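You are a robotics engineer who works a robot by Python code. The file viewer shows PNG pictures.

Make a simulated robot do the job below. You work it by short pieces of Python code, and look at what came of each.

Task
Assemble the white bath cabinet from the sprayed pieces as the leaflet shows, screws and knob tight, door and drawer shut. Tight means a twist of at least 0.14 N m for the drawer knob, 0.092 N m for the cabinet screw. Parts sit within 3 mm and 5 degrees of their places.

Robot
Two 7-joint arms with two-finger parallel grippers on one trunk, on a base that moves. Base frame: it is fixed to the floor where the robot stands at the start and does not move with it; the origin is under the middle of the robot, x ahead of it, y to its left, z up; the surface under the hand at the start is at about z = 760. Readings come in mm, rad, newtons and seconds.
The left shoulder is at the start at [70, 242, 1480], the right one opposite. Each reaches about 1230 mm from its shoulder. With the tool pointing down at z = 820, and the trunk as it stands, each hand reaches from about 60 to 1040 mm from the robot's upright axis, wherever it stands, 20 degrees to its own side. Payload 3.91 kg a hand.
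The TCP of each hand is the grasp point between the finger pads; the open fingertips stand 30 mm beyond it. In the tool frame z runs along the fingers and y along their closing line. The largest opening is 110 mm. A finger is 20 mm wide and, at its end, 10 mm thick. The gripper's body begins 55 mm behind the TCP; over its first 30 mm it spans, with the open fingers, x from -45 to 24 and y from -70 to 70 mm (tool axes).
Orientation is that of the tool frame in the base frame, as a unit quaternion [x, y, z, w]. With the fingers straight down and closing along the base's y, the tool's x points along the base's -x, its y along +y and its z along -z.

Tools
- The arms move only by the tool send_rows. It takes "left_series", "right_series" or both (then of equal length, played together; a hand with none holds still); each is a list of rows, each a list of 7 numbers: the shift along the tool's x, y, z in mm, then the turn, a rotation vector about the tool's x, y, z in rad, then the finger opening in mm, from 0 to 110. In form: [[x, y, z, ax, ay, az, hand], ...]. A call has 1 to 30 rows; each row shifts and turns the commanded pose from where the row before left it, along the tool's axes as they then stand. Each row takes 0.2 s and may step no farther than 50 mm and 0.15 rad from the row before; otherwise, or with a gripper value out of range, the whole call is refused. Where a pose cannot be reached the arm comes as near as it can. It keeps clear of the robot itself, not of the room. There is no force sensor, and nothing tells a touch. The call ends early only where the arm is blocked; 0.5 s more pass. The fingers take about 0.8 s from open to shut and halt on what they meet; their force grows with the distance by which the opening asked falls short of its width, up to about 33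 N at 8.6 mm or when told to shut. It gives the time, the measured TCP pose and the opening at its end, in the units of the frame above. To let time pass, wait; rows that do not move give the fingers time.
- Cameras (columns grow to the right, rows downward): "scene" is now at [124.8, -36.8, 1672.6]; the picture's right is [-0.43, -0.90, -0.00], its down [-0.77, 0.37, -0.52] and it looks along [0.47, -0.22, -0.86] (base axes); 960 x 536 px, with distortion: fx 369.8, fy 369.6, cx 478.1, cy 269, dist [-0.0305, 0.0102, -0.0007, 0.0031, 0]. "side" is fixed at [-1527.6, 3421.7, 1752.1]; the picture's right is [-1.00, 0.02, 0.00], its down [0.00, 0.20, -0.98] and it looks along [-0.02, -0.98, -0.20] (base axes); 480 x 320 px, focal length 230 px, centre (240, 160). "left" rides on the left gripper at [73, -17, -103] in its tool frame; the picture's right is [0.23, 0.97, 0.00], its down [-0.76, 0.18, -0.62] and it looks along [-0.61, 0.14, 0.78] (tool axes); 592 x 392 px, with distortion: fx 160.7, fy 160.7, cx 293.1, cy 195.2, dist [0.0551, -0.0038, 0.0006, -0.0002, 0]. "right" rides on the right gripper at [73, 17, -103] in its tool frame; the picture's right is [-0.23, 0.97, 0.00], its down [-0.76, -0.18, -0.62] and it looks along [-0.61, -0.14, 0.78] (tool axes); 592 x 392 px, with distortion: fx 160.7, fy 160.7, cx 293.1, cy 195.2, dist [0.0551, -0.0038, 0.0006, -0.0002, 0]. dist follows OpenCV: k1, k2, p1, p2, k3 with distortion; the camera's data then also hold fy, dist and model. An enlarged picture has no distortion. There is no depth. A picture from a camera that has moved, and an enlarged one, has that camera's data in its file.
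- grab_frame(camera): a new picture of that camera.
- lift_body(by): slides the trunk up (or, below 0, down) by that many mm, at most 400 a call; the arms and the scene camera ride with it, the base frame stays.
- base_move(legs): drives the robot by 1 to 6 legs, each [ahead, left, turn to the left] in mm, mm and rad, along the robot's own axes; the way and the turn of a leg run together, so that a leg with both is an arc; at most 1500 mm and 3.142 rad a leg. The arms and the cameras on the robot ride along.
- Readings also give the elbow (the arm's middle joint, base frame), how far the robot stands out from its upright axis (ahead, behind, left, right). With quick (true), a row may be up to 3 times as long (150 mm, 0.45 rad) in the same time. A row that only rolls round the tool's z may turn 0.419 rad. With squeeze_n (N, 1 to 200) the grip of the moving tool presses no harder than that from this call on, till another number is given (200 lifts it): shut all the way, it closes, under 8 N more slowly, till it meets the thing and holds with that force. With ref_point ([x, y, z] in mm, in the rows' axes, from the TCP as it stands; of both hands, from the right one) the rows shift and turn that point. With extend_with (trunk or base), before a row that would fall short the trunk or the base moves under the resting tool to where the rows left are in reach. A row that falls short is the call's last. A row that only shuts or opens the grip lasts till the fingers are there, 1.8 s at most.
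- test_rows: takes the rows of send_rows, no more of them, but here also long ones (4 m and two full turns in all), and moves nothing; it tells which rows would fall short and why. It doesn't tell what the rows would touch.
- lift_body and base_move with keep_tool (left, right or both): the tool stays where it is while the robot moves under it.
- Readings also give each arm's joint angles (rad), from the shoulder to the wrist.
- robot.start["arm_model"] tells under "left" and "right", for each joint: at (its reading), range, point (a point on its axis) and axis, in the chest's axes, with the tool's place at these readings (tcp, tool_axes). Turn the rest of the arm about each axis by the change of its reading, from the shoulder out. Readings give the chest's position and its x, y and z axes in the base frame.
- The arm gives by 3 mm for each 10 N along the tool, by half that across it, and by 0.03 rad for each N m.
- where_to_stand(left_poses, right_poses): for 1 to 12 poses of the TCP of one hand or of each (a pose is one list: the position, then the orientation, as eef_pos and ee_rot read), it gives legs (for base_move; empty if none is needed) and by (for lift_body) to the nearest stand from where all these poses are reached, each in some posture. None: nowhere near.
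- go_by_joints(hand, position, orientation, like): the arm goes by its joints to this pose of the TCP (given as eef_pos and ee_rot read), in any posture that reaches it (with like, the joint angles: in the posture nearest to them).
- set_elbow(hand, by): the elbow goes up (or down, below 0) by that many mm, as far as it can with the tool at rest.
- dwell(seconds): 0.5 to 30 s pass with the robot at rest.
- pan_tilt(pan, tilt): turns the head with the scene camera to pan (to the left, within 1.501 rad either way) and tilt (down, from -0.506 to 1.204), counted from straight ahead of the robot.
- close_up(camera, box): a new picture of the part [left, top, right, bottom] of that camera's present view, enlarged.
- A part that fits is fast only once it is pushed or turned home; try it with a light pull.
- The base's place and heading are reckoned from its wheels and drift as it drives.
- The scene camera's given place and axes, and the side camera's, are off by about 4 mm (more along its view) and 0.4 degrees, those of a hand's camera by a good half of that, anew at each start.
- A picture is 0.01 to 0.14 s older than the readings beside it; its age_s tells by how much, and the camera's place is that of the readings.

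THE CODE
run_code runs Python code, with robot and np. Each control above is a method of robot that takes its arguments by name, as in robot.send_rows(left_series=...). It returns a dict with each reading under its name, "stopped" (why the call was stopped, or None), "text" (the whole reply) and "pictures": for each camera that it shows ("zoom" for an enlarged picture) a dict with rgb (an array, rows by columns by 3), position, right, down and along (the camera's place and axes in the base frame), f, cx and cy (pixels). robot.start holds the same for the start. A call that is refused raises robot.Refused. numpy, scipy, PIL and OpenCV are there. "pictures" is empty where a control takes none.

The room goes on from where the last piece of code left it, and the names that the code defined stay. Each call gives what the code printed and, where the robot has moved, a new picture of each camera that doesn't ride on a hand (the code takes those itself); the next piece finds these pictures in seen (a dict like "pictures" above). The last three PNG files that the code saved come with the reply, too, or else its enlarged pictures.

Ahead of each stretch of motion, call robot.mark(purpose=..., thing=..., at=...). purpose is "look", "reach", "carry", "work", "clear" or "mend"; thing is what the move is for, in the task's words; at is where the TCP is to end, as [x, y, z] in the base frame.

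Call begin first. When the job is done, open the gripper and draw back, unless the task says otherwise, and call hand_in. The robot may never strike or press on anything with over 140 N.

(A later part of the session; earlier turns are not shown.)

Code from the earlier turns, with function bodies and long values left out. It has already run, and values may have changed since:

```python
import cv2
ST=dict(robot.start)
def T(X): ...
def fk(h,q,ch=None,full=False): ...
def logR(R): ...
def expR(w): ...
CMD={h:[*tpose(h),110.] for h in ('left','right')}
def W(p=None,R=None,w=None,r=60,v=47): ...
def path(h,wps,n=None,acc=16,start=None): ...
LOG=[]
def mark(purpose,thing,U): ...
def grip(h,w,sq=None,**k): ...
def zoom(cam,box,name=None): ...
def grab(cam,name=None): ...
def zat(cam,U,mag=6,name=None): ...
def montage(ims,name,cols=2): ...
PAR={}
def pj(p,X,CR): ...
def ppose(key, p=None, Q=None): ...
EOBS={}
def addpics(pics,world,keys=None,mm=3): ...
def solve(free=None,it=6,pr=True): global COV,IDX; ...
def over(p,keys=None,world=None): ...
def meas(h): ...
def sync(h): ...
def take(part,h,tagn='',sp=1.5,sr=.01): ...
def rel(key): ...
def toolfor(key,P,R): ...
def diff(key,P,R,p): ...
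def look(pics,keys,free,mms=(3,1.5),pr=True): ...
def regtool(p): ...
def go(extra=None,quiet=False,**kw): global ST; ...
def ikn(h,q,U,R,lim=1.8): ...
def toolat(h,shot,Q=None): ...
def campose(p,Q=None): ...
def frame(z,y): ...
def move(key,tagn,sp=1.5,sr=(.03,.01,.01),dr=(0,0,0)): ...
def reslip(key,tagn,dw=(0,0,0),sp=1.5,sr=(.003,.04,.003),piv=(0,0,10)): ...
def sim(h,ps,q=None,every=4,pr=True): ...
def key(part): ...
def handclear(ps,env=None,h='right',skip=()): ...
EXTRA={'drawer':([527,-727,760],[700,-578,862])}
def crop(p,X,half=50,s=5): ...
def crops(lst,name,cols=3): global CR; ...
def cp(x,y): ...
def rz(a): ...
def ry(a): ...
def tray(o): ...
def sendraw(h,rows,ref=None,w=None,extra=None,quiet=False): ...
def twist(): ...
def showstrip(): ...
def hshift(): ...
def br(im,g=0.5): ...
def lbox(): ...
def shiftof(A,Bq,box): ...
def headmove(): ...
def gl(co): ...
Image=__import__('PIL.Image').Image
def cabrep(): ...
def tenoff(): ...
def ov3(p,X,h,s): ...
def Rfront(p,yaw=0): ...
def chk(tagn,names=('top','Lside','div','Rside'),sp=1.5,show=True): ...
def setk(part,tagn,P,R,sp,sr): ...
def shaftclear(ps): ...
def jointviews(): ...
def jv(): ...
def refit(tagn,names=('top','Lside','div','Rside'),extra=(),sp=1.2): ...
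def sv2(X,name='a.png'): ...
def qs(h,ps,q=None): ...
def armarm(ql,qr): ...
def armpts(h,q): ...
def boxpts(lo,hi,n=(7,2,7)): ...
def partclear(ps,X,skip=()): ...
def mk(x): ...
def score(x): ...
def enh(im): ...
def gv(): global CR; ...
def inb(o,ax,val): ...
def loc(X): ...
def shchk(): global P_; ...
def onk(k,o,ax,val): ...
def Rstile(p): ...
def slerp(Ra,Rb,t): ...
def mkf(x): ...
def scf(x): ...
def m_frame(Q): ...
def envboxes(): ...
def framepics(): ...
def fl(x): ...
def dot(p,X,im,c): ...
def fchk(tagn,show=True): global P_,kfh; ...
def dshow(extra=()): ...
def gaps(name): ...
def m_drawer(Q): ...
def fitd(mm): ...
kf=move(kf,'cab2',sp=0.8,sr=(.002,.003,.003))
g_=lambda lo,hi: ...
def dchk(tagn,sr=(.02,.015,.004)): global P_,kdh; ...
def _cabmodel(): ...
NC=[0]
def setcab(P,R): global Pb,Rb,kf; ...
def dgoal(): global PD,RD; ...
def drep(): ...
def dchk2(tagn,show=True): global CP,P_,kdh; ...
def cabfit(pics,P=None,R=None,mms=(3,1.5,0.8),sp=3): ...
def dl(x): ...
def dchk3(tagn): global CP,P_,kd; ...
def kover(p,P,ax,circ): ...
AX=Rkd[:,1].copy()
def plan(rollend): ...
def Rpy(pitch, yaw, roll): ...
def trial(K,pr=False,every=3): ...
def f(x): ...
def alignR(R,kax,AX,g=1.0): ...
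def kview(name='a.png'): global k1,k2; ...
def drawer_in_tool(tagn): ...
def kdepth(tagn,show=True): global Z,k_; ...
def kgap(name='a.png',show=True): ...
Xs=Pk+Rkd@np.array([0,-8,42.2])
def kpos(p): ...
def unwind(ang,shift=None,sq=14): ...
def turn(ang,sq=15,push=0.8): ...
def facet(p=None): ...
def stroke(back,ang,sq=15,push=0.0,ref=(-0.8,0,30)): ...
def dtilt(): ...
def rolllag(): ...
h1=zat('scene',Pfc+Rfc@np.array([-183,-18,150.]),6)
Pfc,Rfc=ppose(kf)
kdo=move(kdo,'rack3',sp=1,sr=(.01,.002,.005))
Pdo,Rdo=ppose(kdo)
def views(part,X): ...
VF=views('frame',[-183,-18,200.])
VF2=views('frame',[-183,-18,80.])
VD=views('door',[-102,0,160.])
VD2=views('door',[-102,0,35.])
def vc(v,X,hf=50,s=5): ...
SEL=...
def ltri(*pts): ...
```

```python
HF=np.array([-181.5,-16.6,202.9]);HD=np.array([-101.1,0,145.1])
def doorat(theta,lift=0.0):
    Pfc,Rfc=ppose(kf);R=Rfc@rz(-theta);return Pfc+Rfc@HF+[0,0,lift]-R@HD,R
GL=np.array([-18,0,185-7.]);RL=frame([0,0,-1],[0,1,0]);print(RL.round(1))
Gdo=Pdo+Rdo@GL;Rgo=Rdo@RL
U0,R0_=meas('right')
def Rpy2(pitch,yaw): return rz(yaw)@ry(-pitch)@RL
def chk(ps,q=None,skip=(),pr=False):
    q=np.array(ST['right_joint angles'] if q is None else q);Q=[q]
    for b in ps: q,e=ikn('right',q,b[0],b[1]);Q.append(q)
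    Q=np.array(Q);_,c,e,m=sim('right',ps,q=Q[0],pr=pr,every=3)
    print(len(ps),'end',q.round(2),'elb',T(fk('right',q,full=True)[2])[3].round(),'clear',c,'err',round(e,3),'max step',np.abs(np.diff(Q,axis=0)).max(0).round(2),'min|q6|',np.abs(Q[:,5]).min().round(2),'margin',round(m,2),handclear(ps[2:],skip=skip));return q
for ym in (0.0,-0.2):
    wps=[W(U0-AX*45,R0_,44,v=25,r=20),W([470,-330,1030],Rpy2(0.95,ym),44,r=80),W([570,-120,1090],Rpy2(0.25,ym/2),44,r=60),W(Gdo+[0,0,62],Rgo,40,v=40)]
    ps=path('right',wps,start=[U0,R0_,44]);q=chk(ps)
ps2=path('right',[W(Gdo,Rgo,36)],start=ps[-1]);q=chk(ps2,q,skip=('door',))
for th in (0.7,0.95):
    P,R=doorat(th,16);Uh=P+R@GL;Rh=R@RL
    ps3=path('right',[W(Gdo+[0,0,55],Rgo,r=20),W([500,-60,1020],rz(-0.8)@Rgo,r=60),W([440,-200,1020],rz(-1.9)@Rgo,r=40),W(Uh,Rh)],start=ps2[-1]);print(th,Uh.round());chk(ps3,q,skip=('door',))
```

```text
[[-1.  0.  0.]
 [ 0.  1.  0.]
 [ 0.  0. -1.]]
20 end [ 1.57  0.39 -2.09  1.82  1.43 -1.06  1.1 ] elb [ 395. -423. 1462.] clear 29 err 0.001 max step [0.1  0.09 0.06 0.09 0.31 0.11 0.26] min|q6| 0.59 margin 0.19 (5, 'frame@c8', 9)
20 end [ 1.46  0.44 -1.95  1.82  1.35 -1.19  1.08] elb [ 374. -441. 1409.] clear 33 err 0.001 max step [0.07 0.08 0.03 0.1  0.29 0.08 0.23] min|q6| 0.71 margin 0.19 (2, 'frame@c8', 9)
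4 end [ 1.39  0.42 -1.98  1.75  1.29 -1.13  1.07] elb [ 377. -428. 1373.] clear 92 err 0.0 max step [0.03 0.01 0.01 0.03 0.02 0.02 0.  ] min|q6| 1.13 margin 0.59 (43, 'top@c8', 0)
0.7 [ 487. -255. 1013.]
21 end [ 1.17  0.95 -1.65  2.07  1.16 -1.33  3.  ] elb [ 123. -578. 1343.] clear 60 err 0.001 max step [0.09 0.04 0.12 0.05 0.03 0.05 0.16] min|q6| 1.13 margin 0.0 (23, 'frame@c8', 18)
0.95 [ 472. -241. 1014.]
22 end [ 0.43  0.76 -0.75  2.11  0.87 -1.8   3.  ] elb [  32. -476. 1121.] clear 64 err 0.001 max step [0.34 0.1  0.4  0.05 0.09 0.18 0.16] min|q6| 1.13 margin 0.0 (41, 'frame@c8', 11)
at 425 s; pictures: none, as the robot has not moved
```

```python
def chkh(h,ps,q=None,skip=(),pr=False):
    q=np.array(ST[h+'_joint angles'] if q is None else q);Q=[q]
    for b in ps: q,e=ikn(h,q,b[0],b[1]);Q.append(q)
    Q=np.array(Q);_,c,e,m=sim(h,ps,q=Q[0],pr=pr,every=3);J=T(fk(h,q,full=True)[2])
    print(len(ps),'end',q.round(2),'elb',J[3].round(),'wr',J[5].round(),'clear',c,'err',round(e,3),'max step',np.abs(np.diff(Q,axis=0)).max(0).round(2),'min|q6|',np.abs(Q[:,5]).min().round(2),'margin',round(m,2),handclear(ps[2:],h=h,skip=skip));return q
UL,RLn=meas('left');print(UL,RLn.round(2),ST['left_joint angles'])
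Cs=campose(h1)[0];print('scene cam',Cs.round())
def hides(h,q):
    J=T(fk(h,q,full=True)[2]);o=[]
    for z in (83,213):
        X=Pfc+Rfc@np.array([-181.5,-16.6,z]);L=X+np.linspace(0.1,1,60)[:,None]*(Cs-X);best=1e9
        for a,b,r0,r1 in ((J[1],J[3],80,80),(J[3],J[5],65,48)):
            t=np.linspace(0,1,30);A=a+t[:,None]*(b-a);best=min(best,(np.linalg.norm(A[:,None]-L[None],axis=2)-(r0+t*(r1-r0))[:,None]).min())
        o.append(round(best))
    return o
psl=path('left',[W([660,20,1110],Rgo,40,r=50),W(Gdo+[0,0,62],Rgo,40,v=40),W(Gdo,Rgo,36)],start=[UL,RLn,42]);ql=chkh('left',psl,skip=('door',))
for th in (0.45,0.6,0.8):
    P,R=doorat(th,16);Uh=P+R@GL;Rh=R@RL
    ps3=path('left',[W(Gdo+[0,0,55],Rgo,r=20),W([500,-60,1020],rz(-0.8)@Rgo,r=60),W([440,-200,1020],rz(-1.7)@Rgo,r=40),W(Uh,Rh)],start=psl[-1]);print(th,Uh.round());q_=chkh('left',ps3,ql,skip=('door',));print('view margin',hides('left',q_))
```

```text
[ 723.95  477.63 1170.86] [[ 0.91 -0.41 -0.  ]
 [-0.41 -0.91  0.  ]
 [-0.   -0.   -1.  ]] [1.642, 1.545, -1.88, 2.105, 1.443, -1.36, -2.609]
scene cam [ 104.  105. 1669.]
28 end [ 1.46  0.49 -2.29  1.77 -0.07 -0.14 -2.98] elb [ 690.  420. 1397.] wr [ 638.   56. 1057.] clear 75 err 0.944 max step [0.33 0.1  0.4  0.15 0.27 0.36 0.08] min|q6| 0.14 margin 0.02 (43, 'top@c8', 24)
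0.45 [ 505. -264. 1013.]
20 end [ 1.69 -0.01 -2.24  1.63 -1.53  0.95 -2.97] elb [ 647.  153. 1522.] wr [ 546. -229. 1216.] clear 79 err 0.904 max step [0.24 0.24 0.08 0.08 1.58 0.88 1.61] min|q6| 0.08 margin 0.02 (3, 'frame@c8', 17)
view margin [180, 125]
0.6 [ 494. -259. 1013.]
21 end [ 1.46  0.05 -1.97  1.73 -1.86  1.19 -2.95] elb [ 654.  177. 1404.] wr [ 447. -237. 1214.] clear 79 err 0.903 max step [0.33 0.23 0.37 0.19 0.85 0.48 0.97] min|q6| 0.08 margin 0.02 (15, 'frame@c8', 18)
view margin [118, 69]
0.8 [ 481. -249. 1013.]
22 end [ 1.67 -0.05 -2.21  1.82 -1.84  0.91 -2.94] elb [ 637.  130. 1512.] wr [ 426. -207. 1208.] clear 79 err 0.904 max step [0.18 0.14 0.08 0.08 1.46 0.79 1.39] min|q6| 0.08 margin 0.02 (31, 'frame@c8', 19)
view margin [97, 51]
at 425 s; pictures: none, as the robot has not moved
```

```python
GL=np.array([0,0,185-7.]);Gdo=Pdo+Rdo@GL;TH=0.45
wps=[W(U0-AX*50,R0_,44,v=25,r=20),W([445,-330,1020],Rpy2(0.95,-0.1),44,r=80),W([520,-130,1085],Rpy2(0.3,-0.05),44,r=70),W(Gdo+[0,0,95],Rgo,40,v=44,r=25),W(Gdo+[0,0,58],Rgo,40,v=20)]
ps=path('right',wps,start=[U0,R0_,44]);q=chkh('right',ps);print([handclear([p])[:2] for p in ps[::2]])
ps2=path('right',[W(Gdo,Rgo,36)],start=ps[-1]);q=chkh('right',ps2,q,skip=('door',))
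P,R=doorat(TH,14.5);Uh=P+R@GL;Rh=R@RL
def carrydoor(U0,R0_,Uh,Rh):
    return [W(U0+[0,0,58],R0_,v=20,r=15),W([520,-45,1020],rz(-0.55)@Rgo,r=60),W([440,-130,1020],rz(-1.35)@Rgo,r=50),W(Uh+[-45,25,2],Rh,r=20),W(Uh+[-6,3,0],Rh,v=16)]
ps3=path('right',carrydoor(Gdo,Rgo,Uh,Rh),start=ps2[-1]);q_=chkh('right',ps3,q,skip=('door',));print(Uh,hides('right',q_))
Xdo=(np.concatenate([g_([-107,-7.5,0],[95,7.5,185]),g_([60,-34,120],[95,-7,165])])-GL)@RL
EXTRA['pins']=(list(Pfc+Rfc@[-181.5,-16.6,60]-[6,6,0]),list(Pfc+Rfc@[-181.5,-16.6,213]+[6,6,0]))
print([partclear([p],Xdo,skip=('door','table'))[:2] for p in ps3])
```

```text
21 end [ 1.48  0.41 -1.98  1.77  1.39 -1.15  1.05] elb [ 386. -429. 1419.] wr [ 643.  -54. 1211.] clear 31 err 0.001 max step [0.07 0.09 0.04 0.11 0.29 0.1  0.25] min|q6| 0.67 margin 0.19 (20, 'frame@c8', 12)
[(18, 'drawer@t184'), (60, 'drawer@t184'), (60, 'drawer@t184'), (67, 'frame@c8'), (56, 'frame@c8'), (33, 'frame@c8'), (21, 'frame@c8'), (20, 'frame@c8'), (42, 'top@c8'), (51, 'door@rack3'), (24, 'door@rack3')]
4 end [ 1.41  0.39 -2.01  1.71  1.34 -1.1   1.05] elb [ 389. -417. 1385.] wr [ 643.  -54. 1153.] clear 92 err 0.0 max step [0.02 0.01 0.01 0.02 0.02 0.02 0.  ] min|q6| 1.1 margin 0.56 (41, 'top@c8', 0)
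22 end [ 1.36  0.95 -1.88  2.04  1.23 -1.2   2.75] elb [ 141. -585. 1400.] wr [ 485. -275. 1209.] clear 52 err 0.001 max step [0.02 0.05 0.01 0.07 0.04 0.02 0.16] min|q6| 1.1 margin 0.2 (16, 'frame@c8', 19)
[ 498.84 -281.15 1011.86] [159, 131]
[(72, 'Lside@c8'), (72, 'Lside@c8'), (64, 'top@c8'), (56, 'top@c8'), (51, 'top@c8'), (46, 'top@c8'), (42, 'top@c8'), (35, 'top@c8'), (22, 'top@c8'), (4, 'frame@c8'), (3, 'frame@c8'), (8, 'pins'), (34, 'pins'), (61, 'pins'), (74, 'pins'), (76, 'pins'), (69, 'pins'), (55, 'pins'), (37, 'pins'), (16, 'pins'), (4, 'pins'), (0, 'frame@c8')]
at 425 s; pictures: none, as the robot has not moved
```

```python
mark('clear','drawer knob',U0-AX*50)
sendraw('right',[[0,0,-0.3,0,0,-0.008,0],[0,0,0,0,0,0,44]],extra={'squeeze_n':26},quiet=True)
U0,R0_=sync('right')
wps=[W(U0-AX*50,R0_,44,v=25,r=20),W([438,-330,1020],Rpy2(0.95,-0.1),44,r=80),W([505,-112,1088],Rpy2(0.3,-0.05),44,r=70),W(Gdo+[0,0,95],Rgo,40,v=44,r=25),W(Gdo+[0,0,58],Rgo,40,v=20)]
ps=path('right',wps);q=chkh('right',ps)
mark('reach','door',Gdo)
go(right=ps)
grab('right');DP=[zoom('right',[100,0,500,270]),zoom('right',[180,0,420,160]),zat('scene',Pdo+Rdo@np.array([-40,0,110.]),5)]
kdo=move(kdo,'rack4',sp=1,sr=(.005,.002,.004));look(DP,[kdo],[kdo],mms=(2,1,0.7));Pdo,Rdo=ppose(kdo);print(Pdo,1000*logR(Rdo))
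zk=zat('scene',Xs,6);crops([(zk,Xs,60,5),(zk,Xs+[0,0,10],150,2)],'b.png',2)
montage([over(p,[kdo]) for p in DP],'a.png',2)
```

```text
22 end [ 1.46  0.42 -1.96  1.77  1.37 -1.17  1.05] elb [ 383. -431. 1412.] wr [ 643.  -54. 1211.] clear 31 err 0.0 max step [0.07 0.08 0.04 0.11 0.28 0.1  0.23] min|q6| 0.67 margin 0.17 (24, 'door@rack3', 19)
t 430.7 rows 22
right at [ 649.9  -57.1 1015.7] err [-2.3 -0.   1.5] mrad [-2.  0. -0.] read-cam [3.2 8.1 0.3] w 40.6 q [ 1.5   0.39 -2.01  1.76  1.4  -1.13  1.04] elb [ 391. -419. 1427.]
n 135 median 0.19 >3: 0.0
[652.35 -57.74 778.1 ] [-0.23  0.45 -4.49]
at 431 s; pictures: scene, side, b.png, a.png
```

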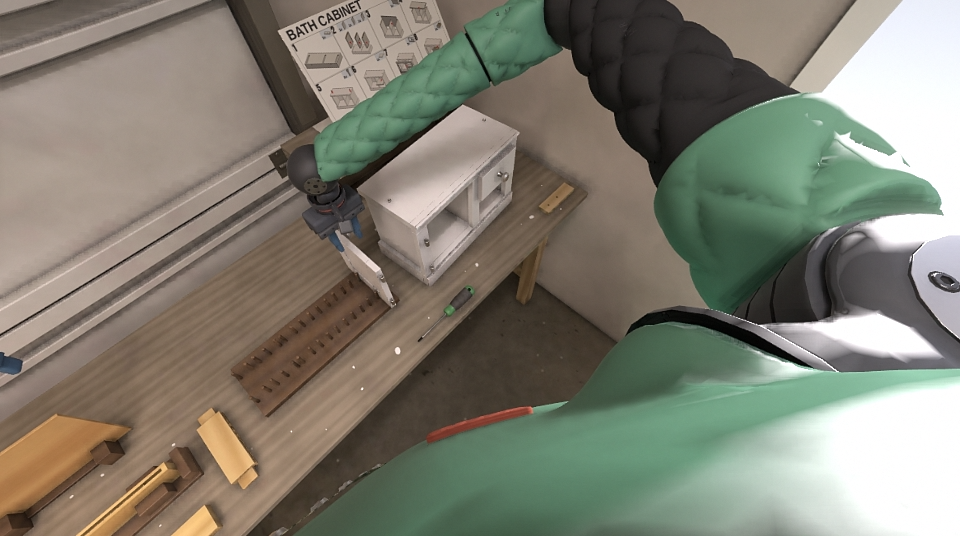

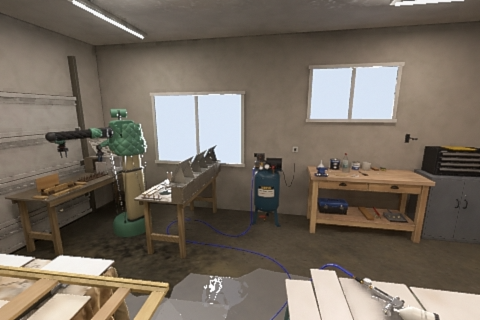

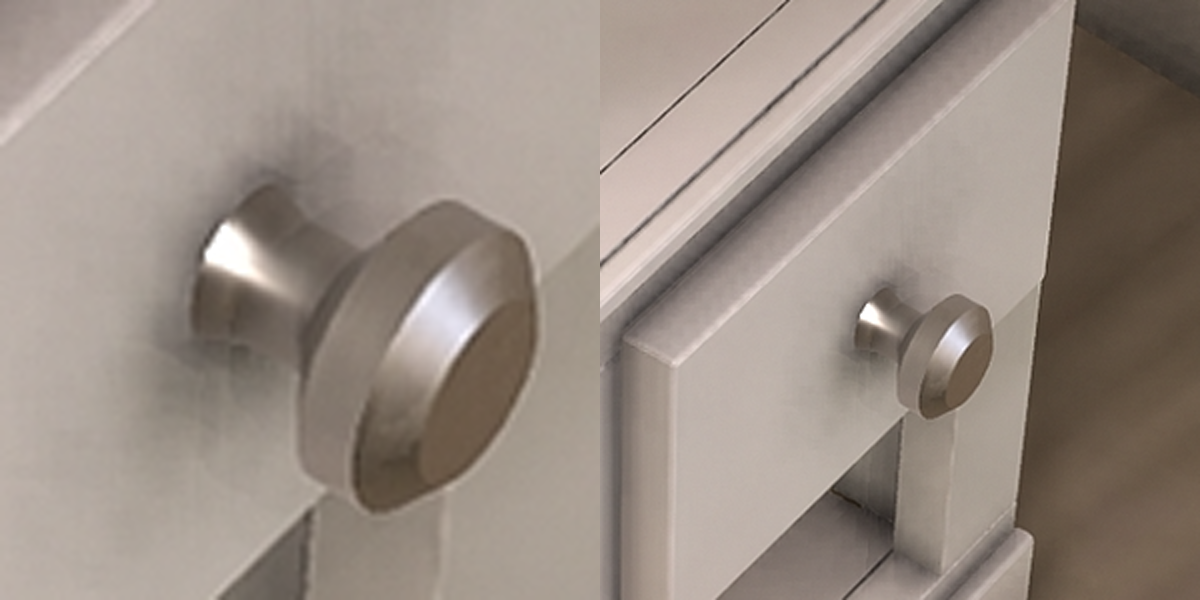

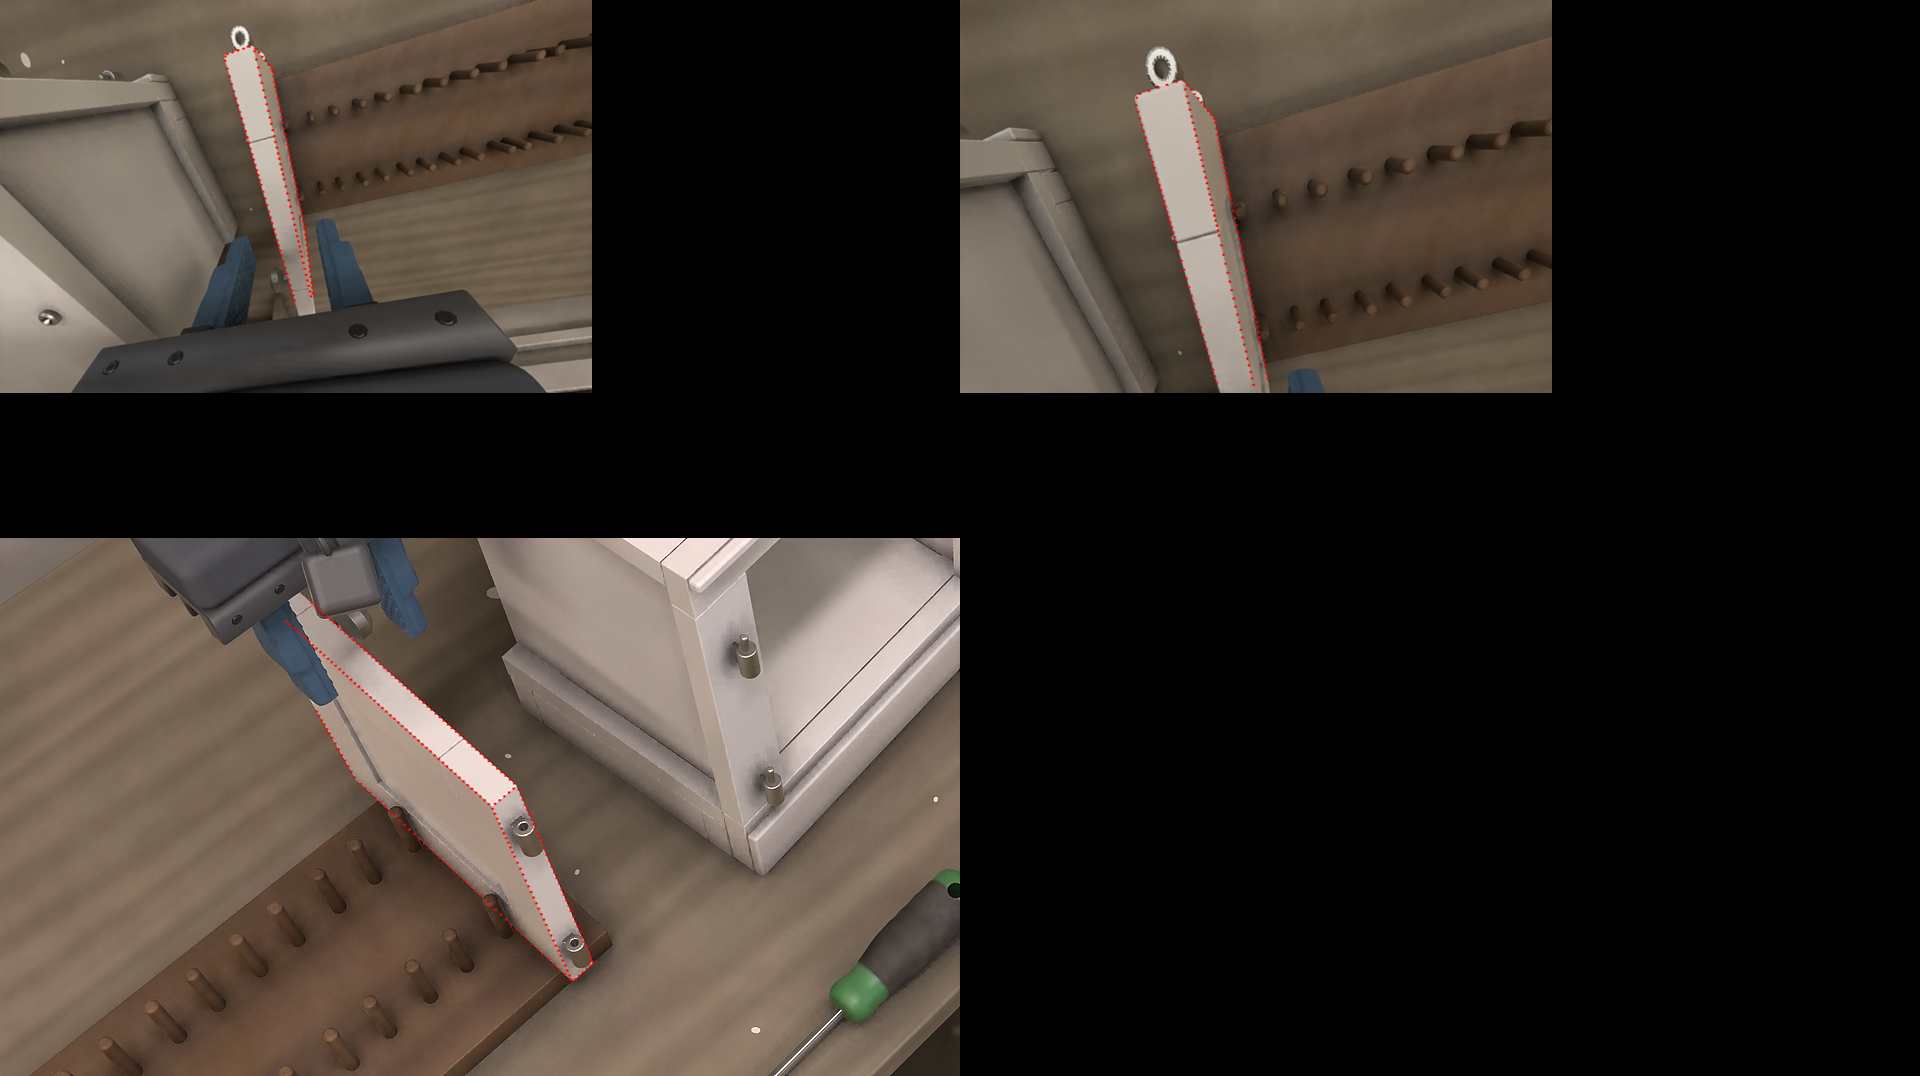

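```python
GL=np.array([-4,0,178.]);Gdo=Pdo+Rdo@GL;Rgo=Rdo@RL
sync('right');go(right=path('right',[W(Gdo,Rgo,32,v=24)]))
grip('right',0,sq=200)
kdo_h=take('door','right');grab('right')
DP=[zoom('right',[100,0,500,270]),zoom('right',[180,0,420,160]),zat('scene',Pdo+Rdo@np.array([-50,0,100.]),6)]
look(DP,[kdo_h],[kdo_h],mms=(2,1,0.7));diff(kdo_h,Pdo,Rdo,DP[0]);print(rel(kdo_h))
montage([over(p,[kdo_h]) for p in DP],'a.png',2)
U0,R0_=sync('right')
P,R=doorat(TH,15);Uh,Rh=toolfor(kdo_h,P,R)
def carrydoor(U0,R0_,Uh,Rh):
    return [W(U0+[0,0,58],R0_,v=20,r=15),W([480,-35,1020],rz(-0.35)@Rgo,r=60),W([418,-135,1020],rz(-1.3)@Rgo,r=50),W(Uh+[-45,20,2],Rh,r=20),W(Uh+[-9,3,1],Rh,v=16)]
ps3=path('right',carrydoor(U0,R0_,Uh,Rh));q_=chkh('right',ps3,skip=('door',))
p_,r_=rel(kdo_h);Xdo=np.concatenate([g_([-107,-7.5,0],[95,7.5,185]),g_([60,-34,120],[95,-7,165])])@r_.T+p_
print([partclear([p],Xdo,skip=('door','table'))[:2] for p in ps3])
```

```text
t 432.5 rows 4
right at [648.5 -58.9 954.4] err [ 0.  -1.2 -1.7] mrad [ 5. -2. -1.] read-cam [4.  7.2 0. ] w 31.8 q [ 1.44  0.37 -2.05  1.7   1.35 -1.06  1.04] elb [ 393. -413. 1399.]
t 434.0 rows 1
right at [649.7 -58.4 955.6] err [ 1.3 -0.7 -0.5] mrad [ 4. -1. -1.] read-cam [ 3.8  8.6 -0.1] w 14.5 q [ 1.44  0.36 -2.05  1.7   1.35 -1.06  1.04] elb [ 392. -409. 1397.]
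n 133 median 0.17 >3: 0.0
part - goal [ 0.75 -0.21 -0.29] mrad [6.9 1.2 0.7]
(array([ -3.35,  -0.27, 177.76]), array([[-1.,  0., -0.],
       [ 0.,  1., -0.],
       [ 0., -0., -1.]]))
23 end [ 1.4   0.94 -1.92  2.05  1.24 -1.19  2.76] elb [ 147. -584. 1409.] wr [ 484. -272. 1210.] clear 53 err 0.001 max step [0.02 0.04 0.01 0.09 0.05 0.02 0.15] min|q6| 1.06 margin 0.2 (33, 'frame@c8', 20)
[(70, 'Lside@c8'), (70, 'Lside@c8'), (63, 'top@c8'), (58, 'top@c8'), (58, 'top@c8'), (60, 'top@c8'), (61, 'top@c8'), (54, 'top@c8'), (38, 'frame@c8'), (23, 'frame@c8'), (23, 'frame@c8'), (23, 'pins'), (38, 'pins'), (61, 'pins'), (82, 'pins'), (91, 'pins'), (89, 'pins'), (78, 'pins'), (61, 'pins'), (42, 'pins'), (18, 'pins'), (3, 'pins'), (0, 'pins')]
at 434 s; pictures: scene, side, a.png
```

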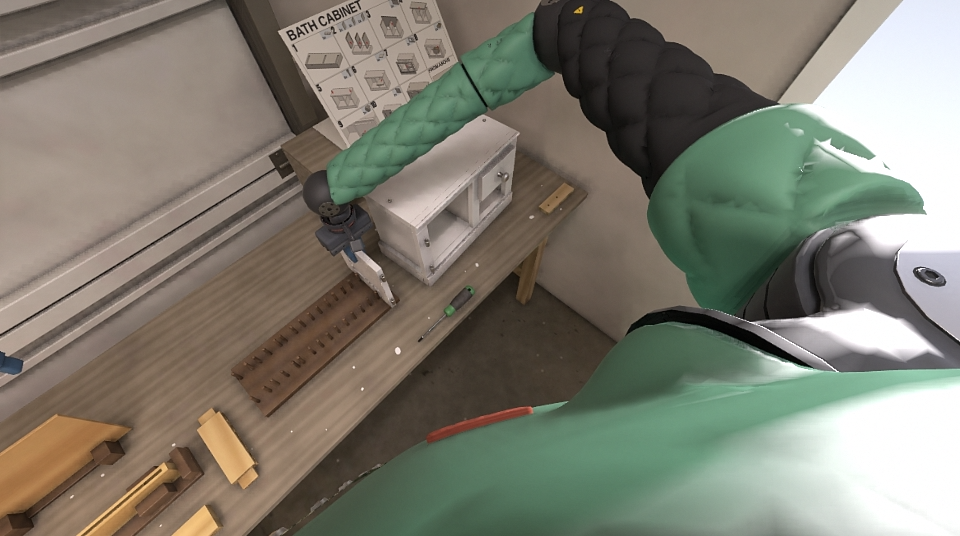

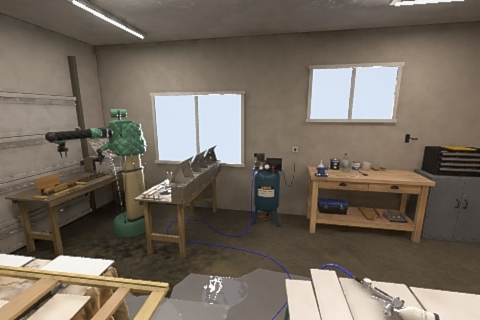

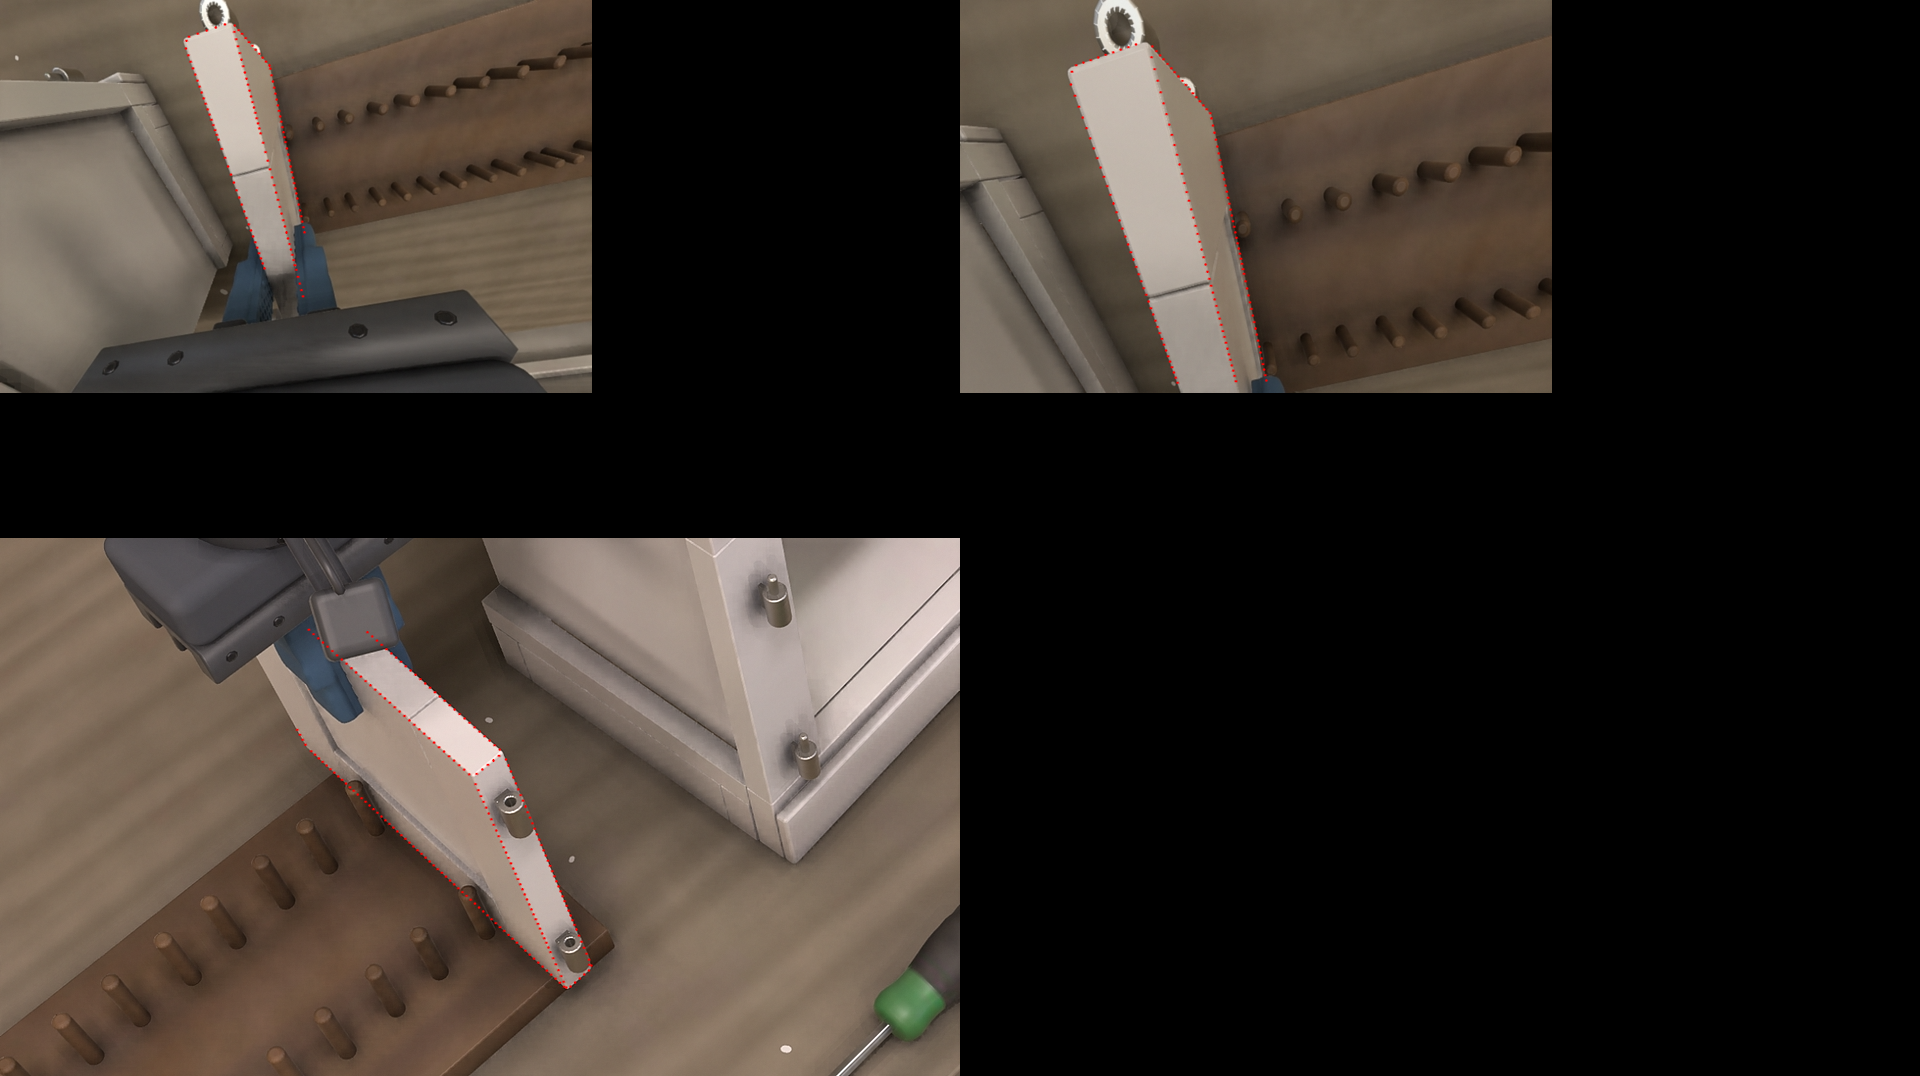

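```python
xd,yd=R[:,0],R[:,1]
wps=[W(U0+[0,0,58],R0_,v=20,r=15),W([480,-35,1020],rz(-0.35)@Rgo,r=60),W([418,-140,1020],rz(-1.3)@Rgo,r=50),W(Uh+22*xd-36*yd+[0,0,2],Rh,r=18),W(Uh+6*xd-4*yd+[0,0,0.5],Rh,v=16)]
ps3=path('right',wps);q_=chkh('right',ps3,skip=('door',));print([partclear([p],Xdo,skip=('door','table'))[:2] for p in ps3[8:]])
mark('carry','door',Uh-[0,0,15])
go(right=ps3)
def hingechk(tagn,sr=(.003,.006,.003),show=True):
    global kdo_h,DP,HS
    grab('right');Pfc,Rfc=ppose(kf)
    HS=zat('scene',Pfc+Rfc@np.array([-170,-25,160.]),6)
    DP=[zoom('right',[100,0,500,270]),zoom('right',[180,0,420,160]),HS,zat('scene',Pfc+Rfc@np.array([-50,-70,150.]),6)]
    CPs=[zat('scene',[620,-200,1000],5),zoom('right',[250,0,592,226]),zoom('right',[200,100,560,338])]
    kdo_h=reslip(kdo_h,tagn,sp=0.4,sr=sr)
    kc='cab@%d'%NC[0];w=[kc,key('drawer'),kdo_h]
    for mm in (2.5,1.2,0.7):
        addpics(DP,w,[kdo_h,kc],mm=mm);addpics(CPs,w,[kc],mm=mm)
        solve([kdo_h]+[n for n in PAR if n.startswith('n_') and n.endswith('_%d'%len(LOG))],it=3,pr=mm<1)
    return hrep(show)
def hrep(show=True):
    Pc,Rc=ppose(kdo_h,DP[0]);Pfc,Rfc=ppose(kf);o=[]
    # the hand's own correction from this shot
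    for dz in (0,-120):
        X=Pc+Rc@(HD+[0,0,dz]);e=(X-Pfc)@Rfc-(HF+[0,0,dz]);o.append(e);print('barrel foot - pin foot (frame axes)',e.round(2))
    print('tilt mrad',(1000*(Rc[:,2]@Rfc))[:2].round(1),'open',round(-np.arctan2(*(Rfc.T@Rc[:,0])[[1,0]]),3),'n',[(n,PAR[n][:3].round(2),(1000*PAR[n][3:]).round(1)) for n in PAR if n.startswith('n_') and n.endswith('_%d'%len(LOG))])
    if show:
        ims=[]
        for dz in (0,-120):
            im,(p,x0,y0,s)=crop(HS,Pfc+Rfc@(HF+[0,0,dz+12]),50,7);im=np.ascontiguousarray(im)
            def dr(X,c): q=(pj(p,X,campose(p))[0]-[x0,y0]+.5)*s-.5;cv2.circle(im,tuple(q.round().astype(int)),1,c,-1)
            for a in np.linspace(0,2*np.pi,24,endpoint=False):
                e=np.array([np.cos(a),np.sin(a),0])
                dr(Pfc+Rfc@(HF+[0,0,dz]+5*e),(0,255,0));dr(Pfc+Rfc@(HF+[0,0,dz+10]+2*e),(0,255,0))
                dr(Pc+Rc@(HD+[0,0,dz]+5*e),(255,0,0));dr(Pc+Rc@(HD+[0,0,dz+19]+5*e),(255,0,0))
            ims.append(im)
        montage(ims,'a.png',2);montage([over(p) for p in DP[:3]],'b.png',2)
    return o
e=hingechk('b',sr=(.006,.02,.004))
```

```text
23 end [ 1.4   0.94 -1.93  2.04  1.25 -1.18  2.75] elb [ 146. -585. 1411.] wr [ 487. -279. 1210.] clear 47 err 0.001 max step [0.02 0.04 0.01 0.09 0.05 0.02 0.15] min|q6| 1.06 margin 0.25 (31, 'frame@c8', 20)
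[(36, 'frame@c8'), (22, 'frame@c8'), (21, 'frame@c8'), (22, 'pins'), (39, 'pins'), (63, 'pins'), (84, 'pins'), (92, 'pins'), (88, 'pins'), (76, 'pins'), (57, 'pins'), (35, 'pins'), (14, 'pins'), (0, 'pins'), (0, 'frame@c8')]
t 439.8 rows 23
right at [ 495.3 -282.8 1012.2] err [ 0.3 -0.7 -0.4] mrad [-10.  -2.   2.] read-cam [8.  5.2 0.5] w 14.5 q [ 1.4   0.92 -1.92  2.02  1.23 -1.19  2.74] elb [ 155. -585. 1405.]
n 659 median 0.37 >3: 0.0
barrel foot - pin foot (frame axes) [ 4.87 -6.17 16.09]
barrel foot - pin foot (frame axes) [ 5.84 -6.07 16.1 ]
tilt mrad [-8.1 -0.8] open 0.447 n [('n_right_191', array([ 0.63, -0.04,  0.96]), array([ 0.1,  0. , -0.1])), ('n_scene_191', array([-0.12,  0.22, -0.15]), array([ 0.4,  0.1, -0.6]))]
at 440 s; pictures: scene, side, a.png, b.png
```

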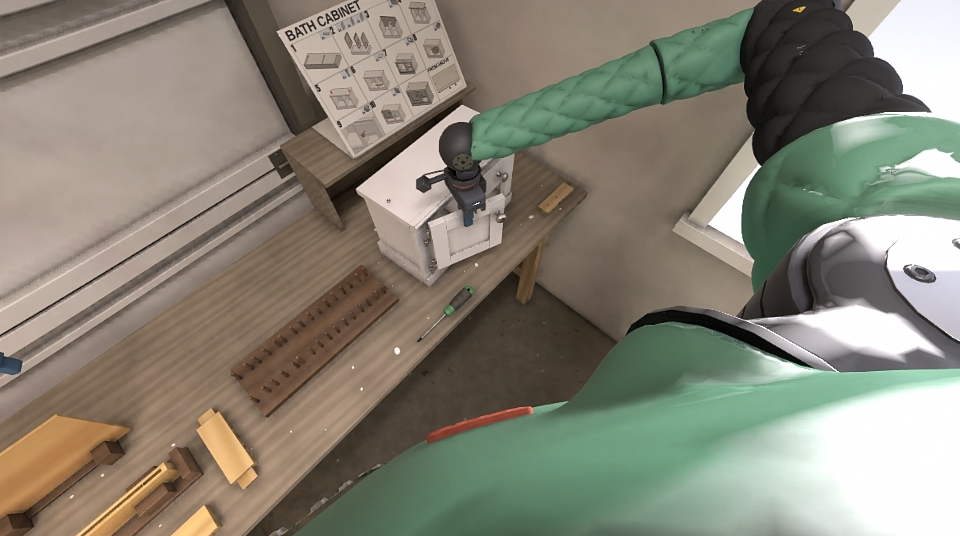

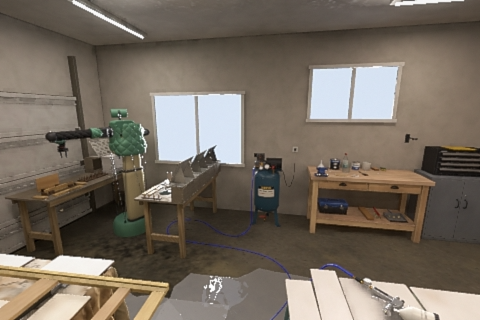

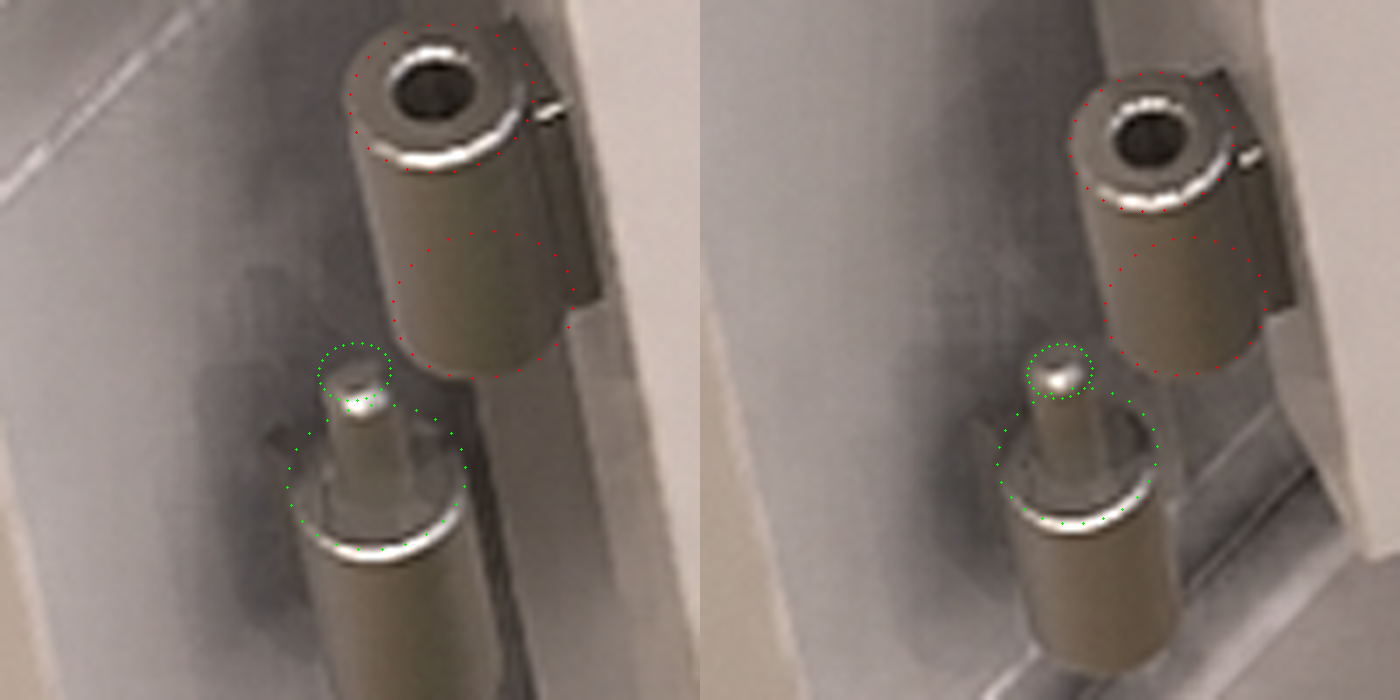

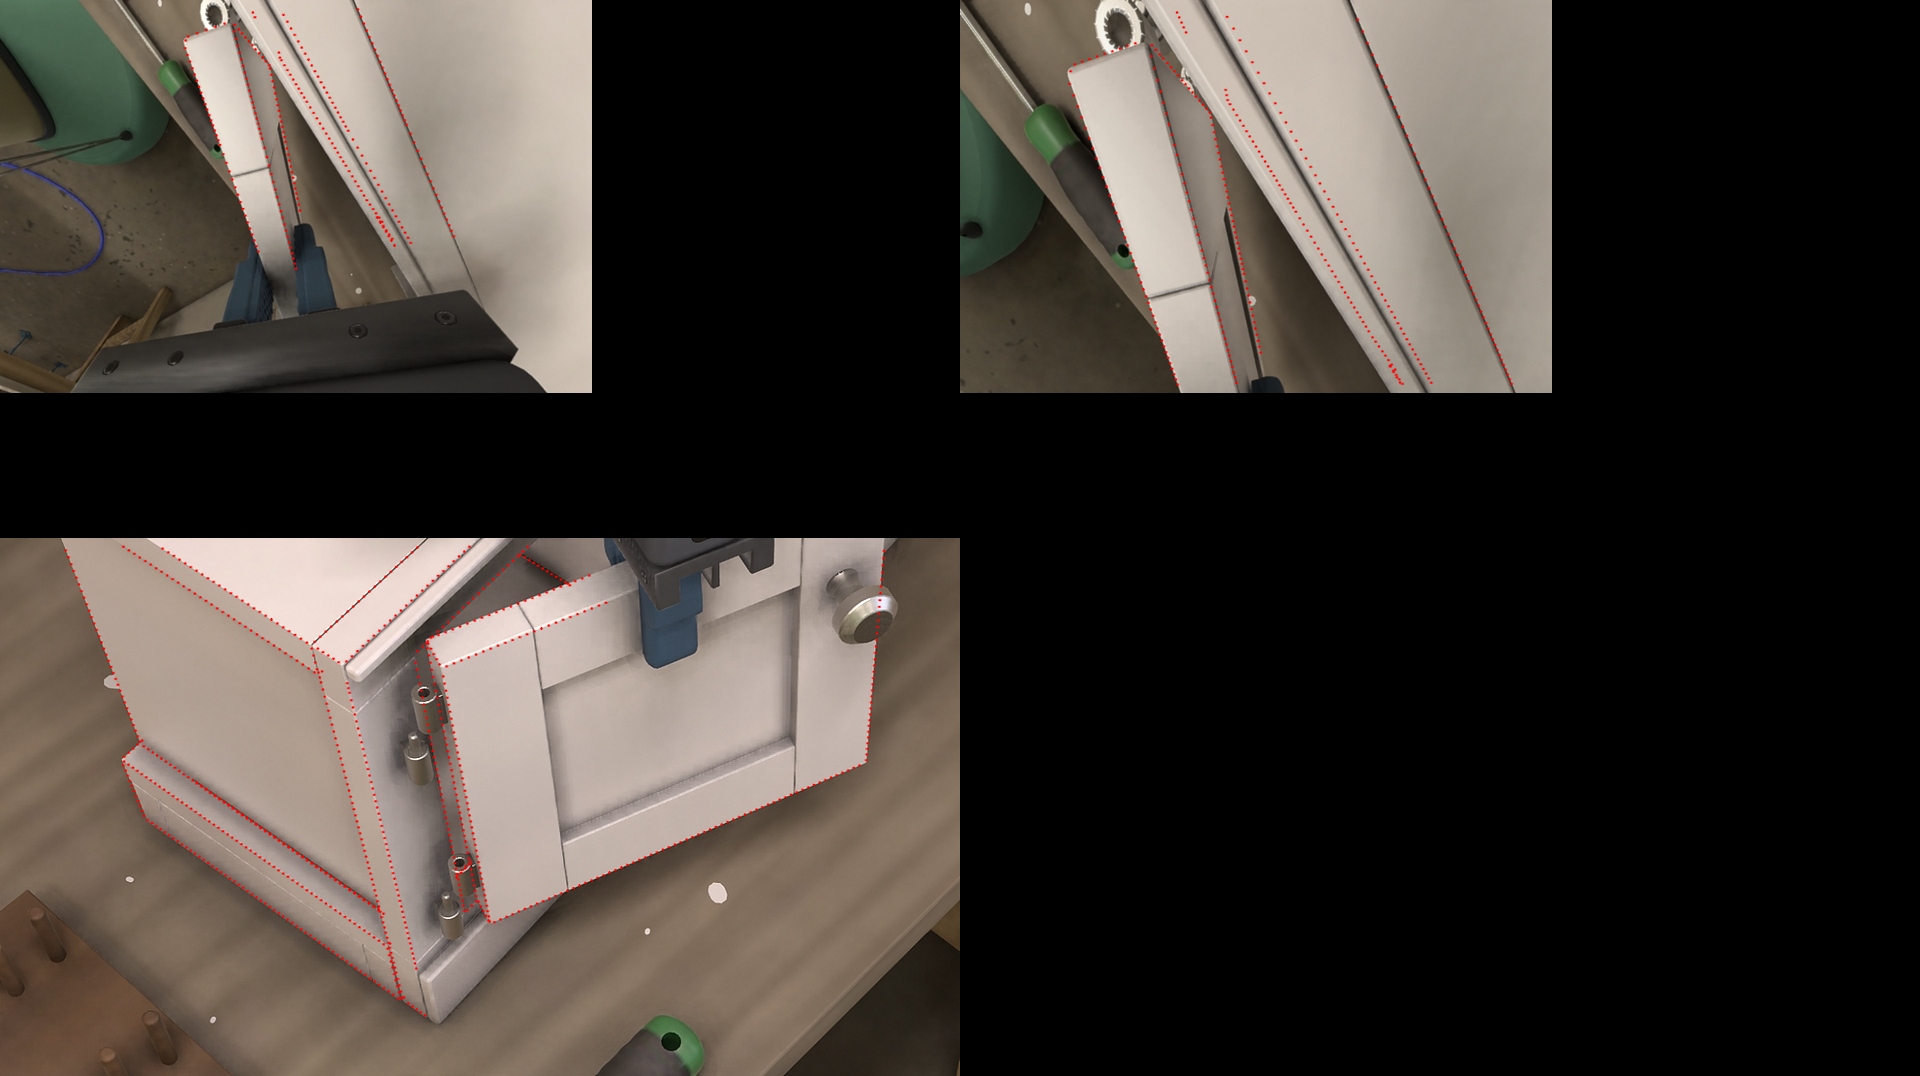

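```python
def hview(name='a.png'):
    Pc,Rc=ppose(kdo_h,DP[0]);Pfc,Rfc=ppose(kf);z=zoom('right',[212,0,310,65]);regtool(z);s=2.5
    im=cv2.resize(z['rgb'],None,fx=s,fy=s,interpolation=cv2.INTER_CUBIC)
    def dr(X,c): q=(pj(z,X,campose(z))[0]+.5)*s-.5;cv2.circle(im,tuple(q.round().astype(int)),2,c,-1)
    for dz in (0,-120):
        for a in np.linspace(0,2*np.pi,24,endpoint=False):
            e=np.array([np.cos(a),np.sin(a),0])
            dr(Pfc+Rfc@(HF+[0,0,dz]+5*e),(0,255,0));dr(Pfc+Rfc@(HF+[0,0,dz+10]+2*e),(0,200,255));dr(Pc+Rc@(HD+[0,0,dz+19]+5*e),(255,0,0))
    Image.fromarray(im).save(name);return z
hz=hview()
```

```text
at 440 s; pictures: a.png
```

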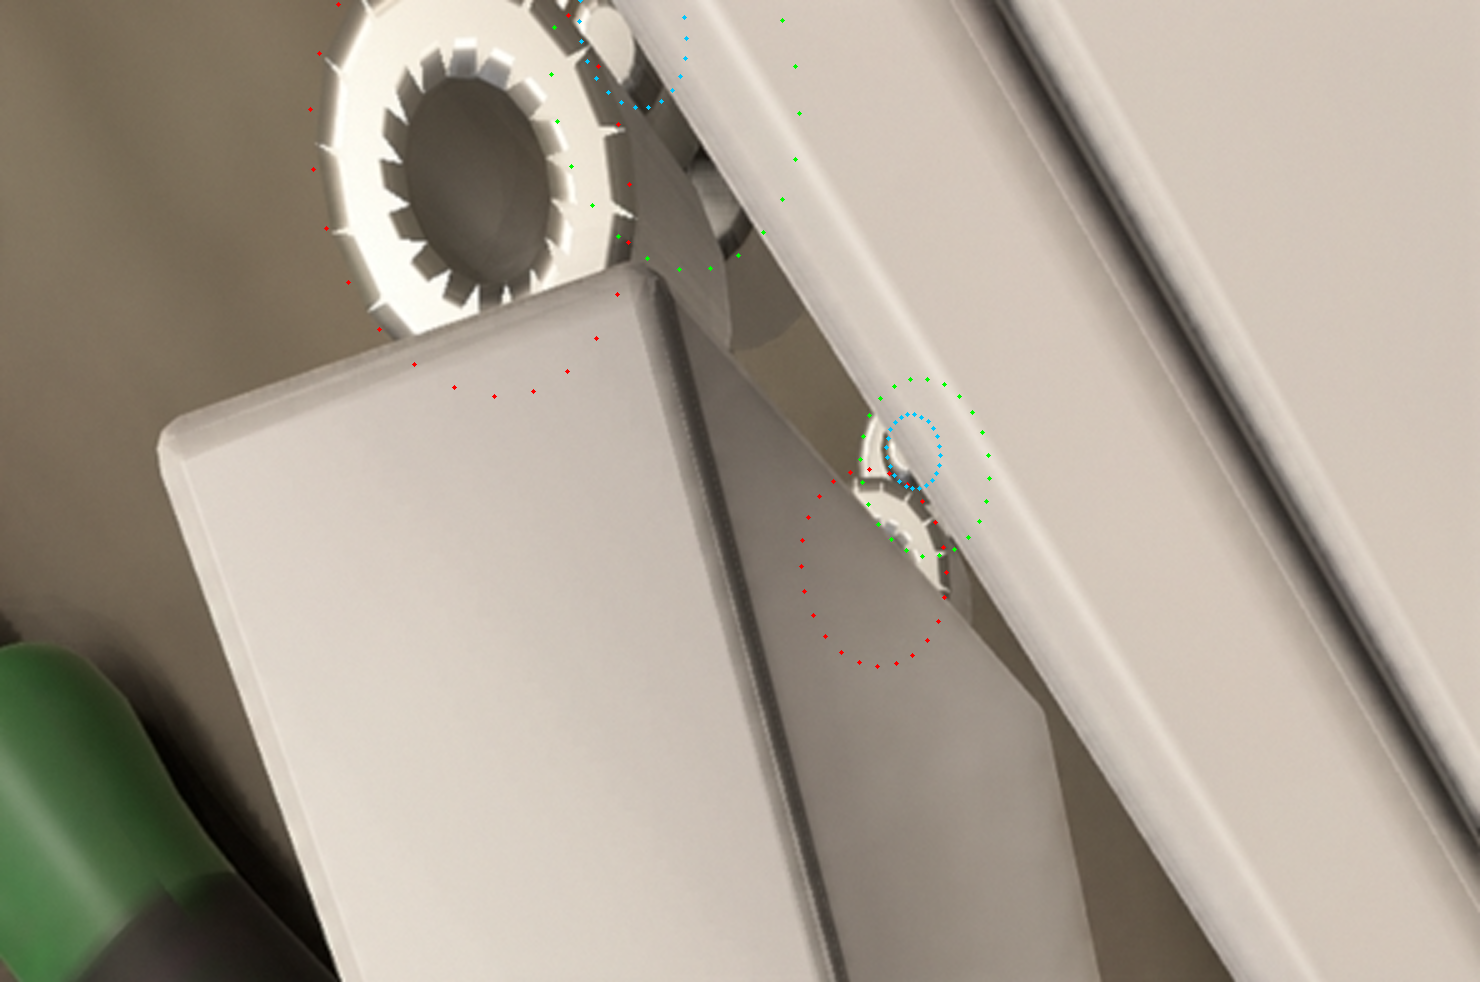

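```python
HF=HF+[-0.2,-0.5,0];HD=HD+[0.05,0.25,0]
def doormove(lift,g=1.0,off=(0,0),v=4,n=3):
    U,Rt=toolat('right',DP[0]['shot']);CMD['right']=[U.copy(),Rt.copy(),0]
    P,R=doorat(TH,lift);Pfc,Rfc=ppose(kf);P=P+Rfc@np.array([*off,0]);R=Rfc@rz(-TH)
    p,r=rel(kdo_h);Rp=Rt@r;w=logR(R@Rp.T);w[2]=0;Rn=expR(g*w)@Rt;ab=HD+[0,0,-60]
    goal=Pfc+Rfc@(HF+[off[0],off[1],lift-60]);U1=goal-Rn@(p+r@ab);print('step',((U1-U)@Rfc).round(1),'turn',(1000*g*w).round(1))
    go(right=path('right',[W(U1,Rn,v=v)],n=n))
doormove(13.2,g=0.8)
e=hingechk('c');hz=hview('b.png')
```

```text
step [-5.1  5.5 -3.4] turn [6.4 1.2 0. ]
t 441.0 rows 3
right at [ 500.2 -277.5 1009.7] err [-0.   0.   0.1] mrad [6. 1. 1.] read-cam [ 6.9  5.2 -0.4] w 14.5 q [ 1.39  0.91 -1.92  2.    1.24 -1.18  2.73] elb [ 159. -583. 1405.]
n 702 median 0.37 >3: 0.0
barrel foot - pin foot (frame axes) [ 0.34  0.72 12.75]
barrel foot - pin foot (frame axes) [-0.16  0.41 12.75]
tilt mrad [4.2 2.5] open 0.448 n [('n_right_192', array([ 0.9 , -0.45, -1.68]), array([-0.2,  0.2, -0.3])), ('n_scene_192', array([ 0.03,  0.21, -0.21]), array([ 0.3,  0.2, -0.4]))]
at 441 s; pictures: scene, side, a.png, b.png
```

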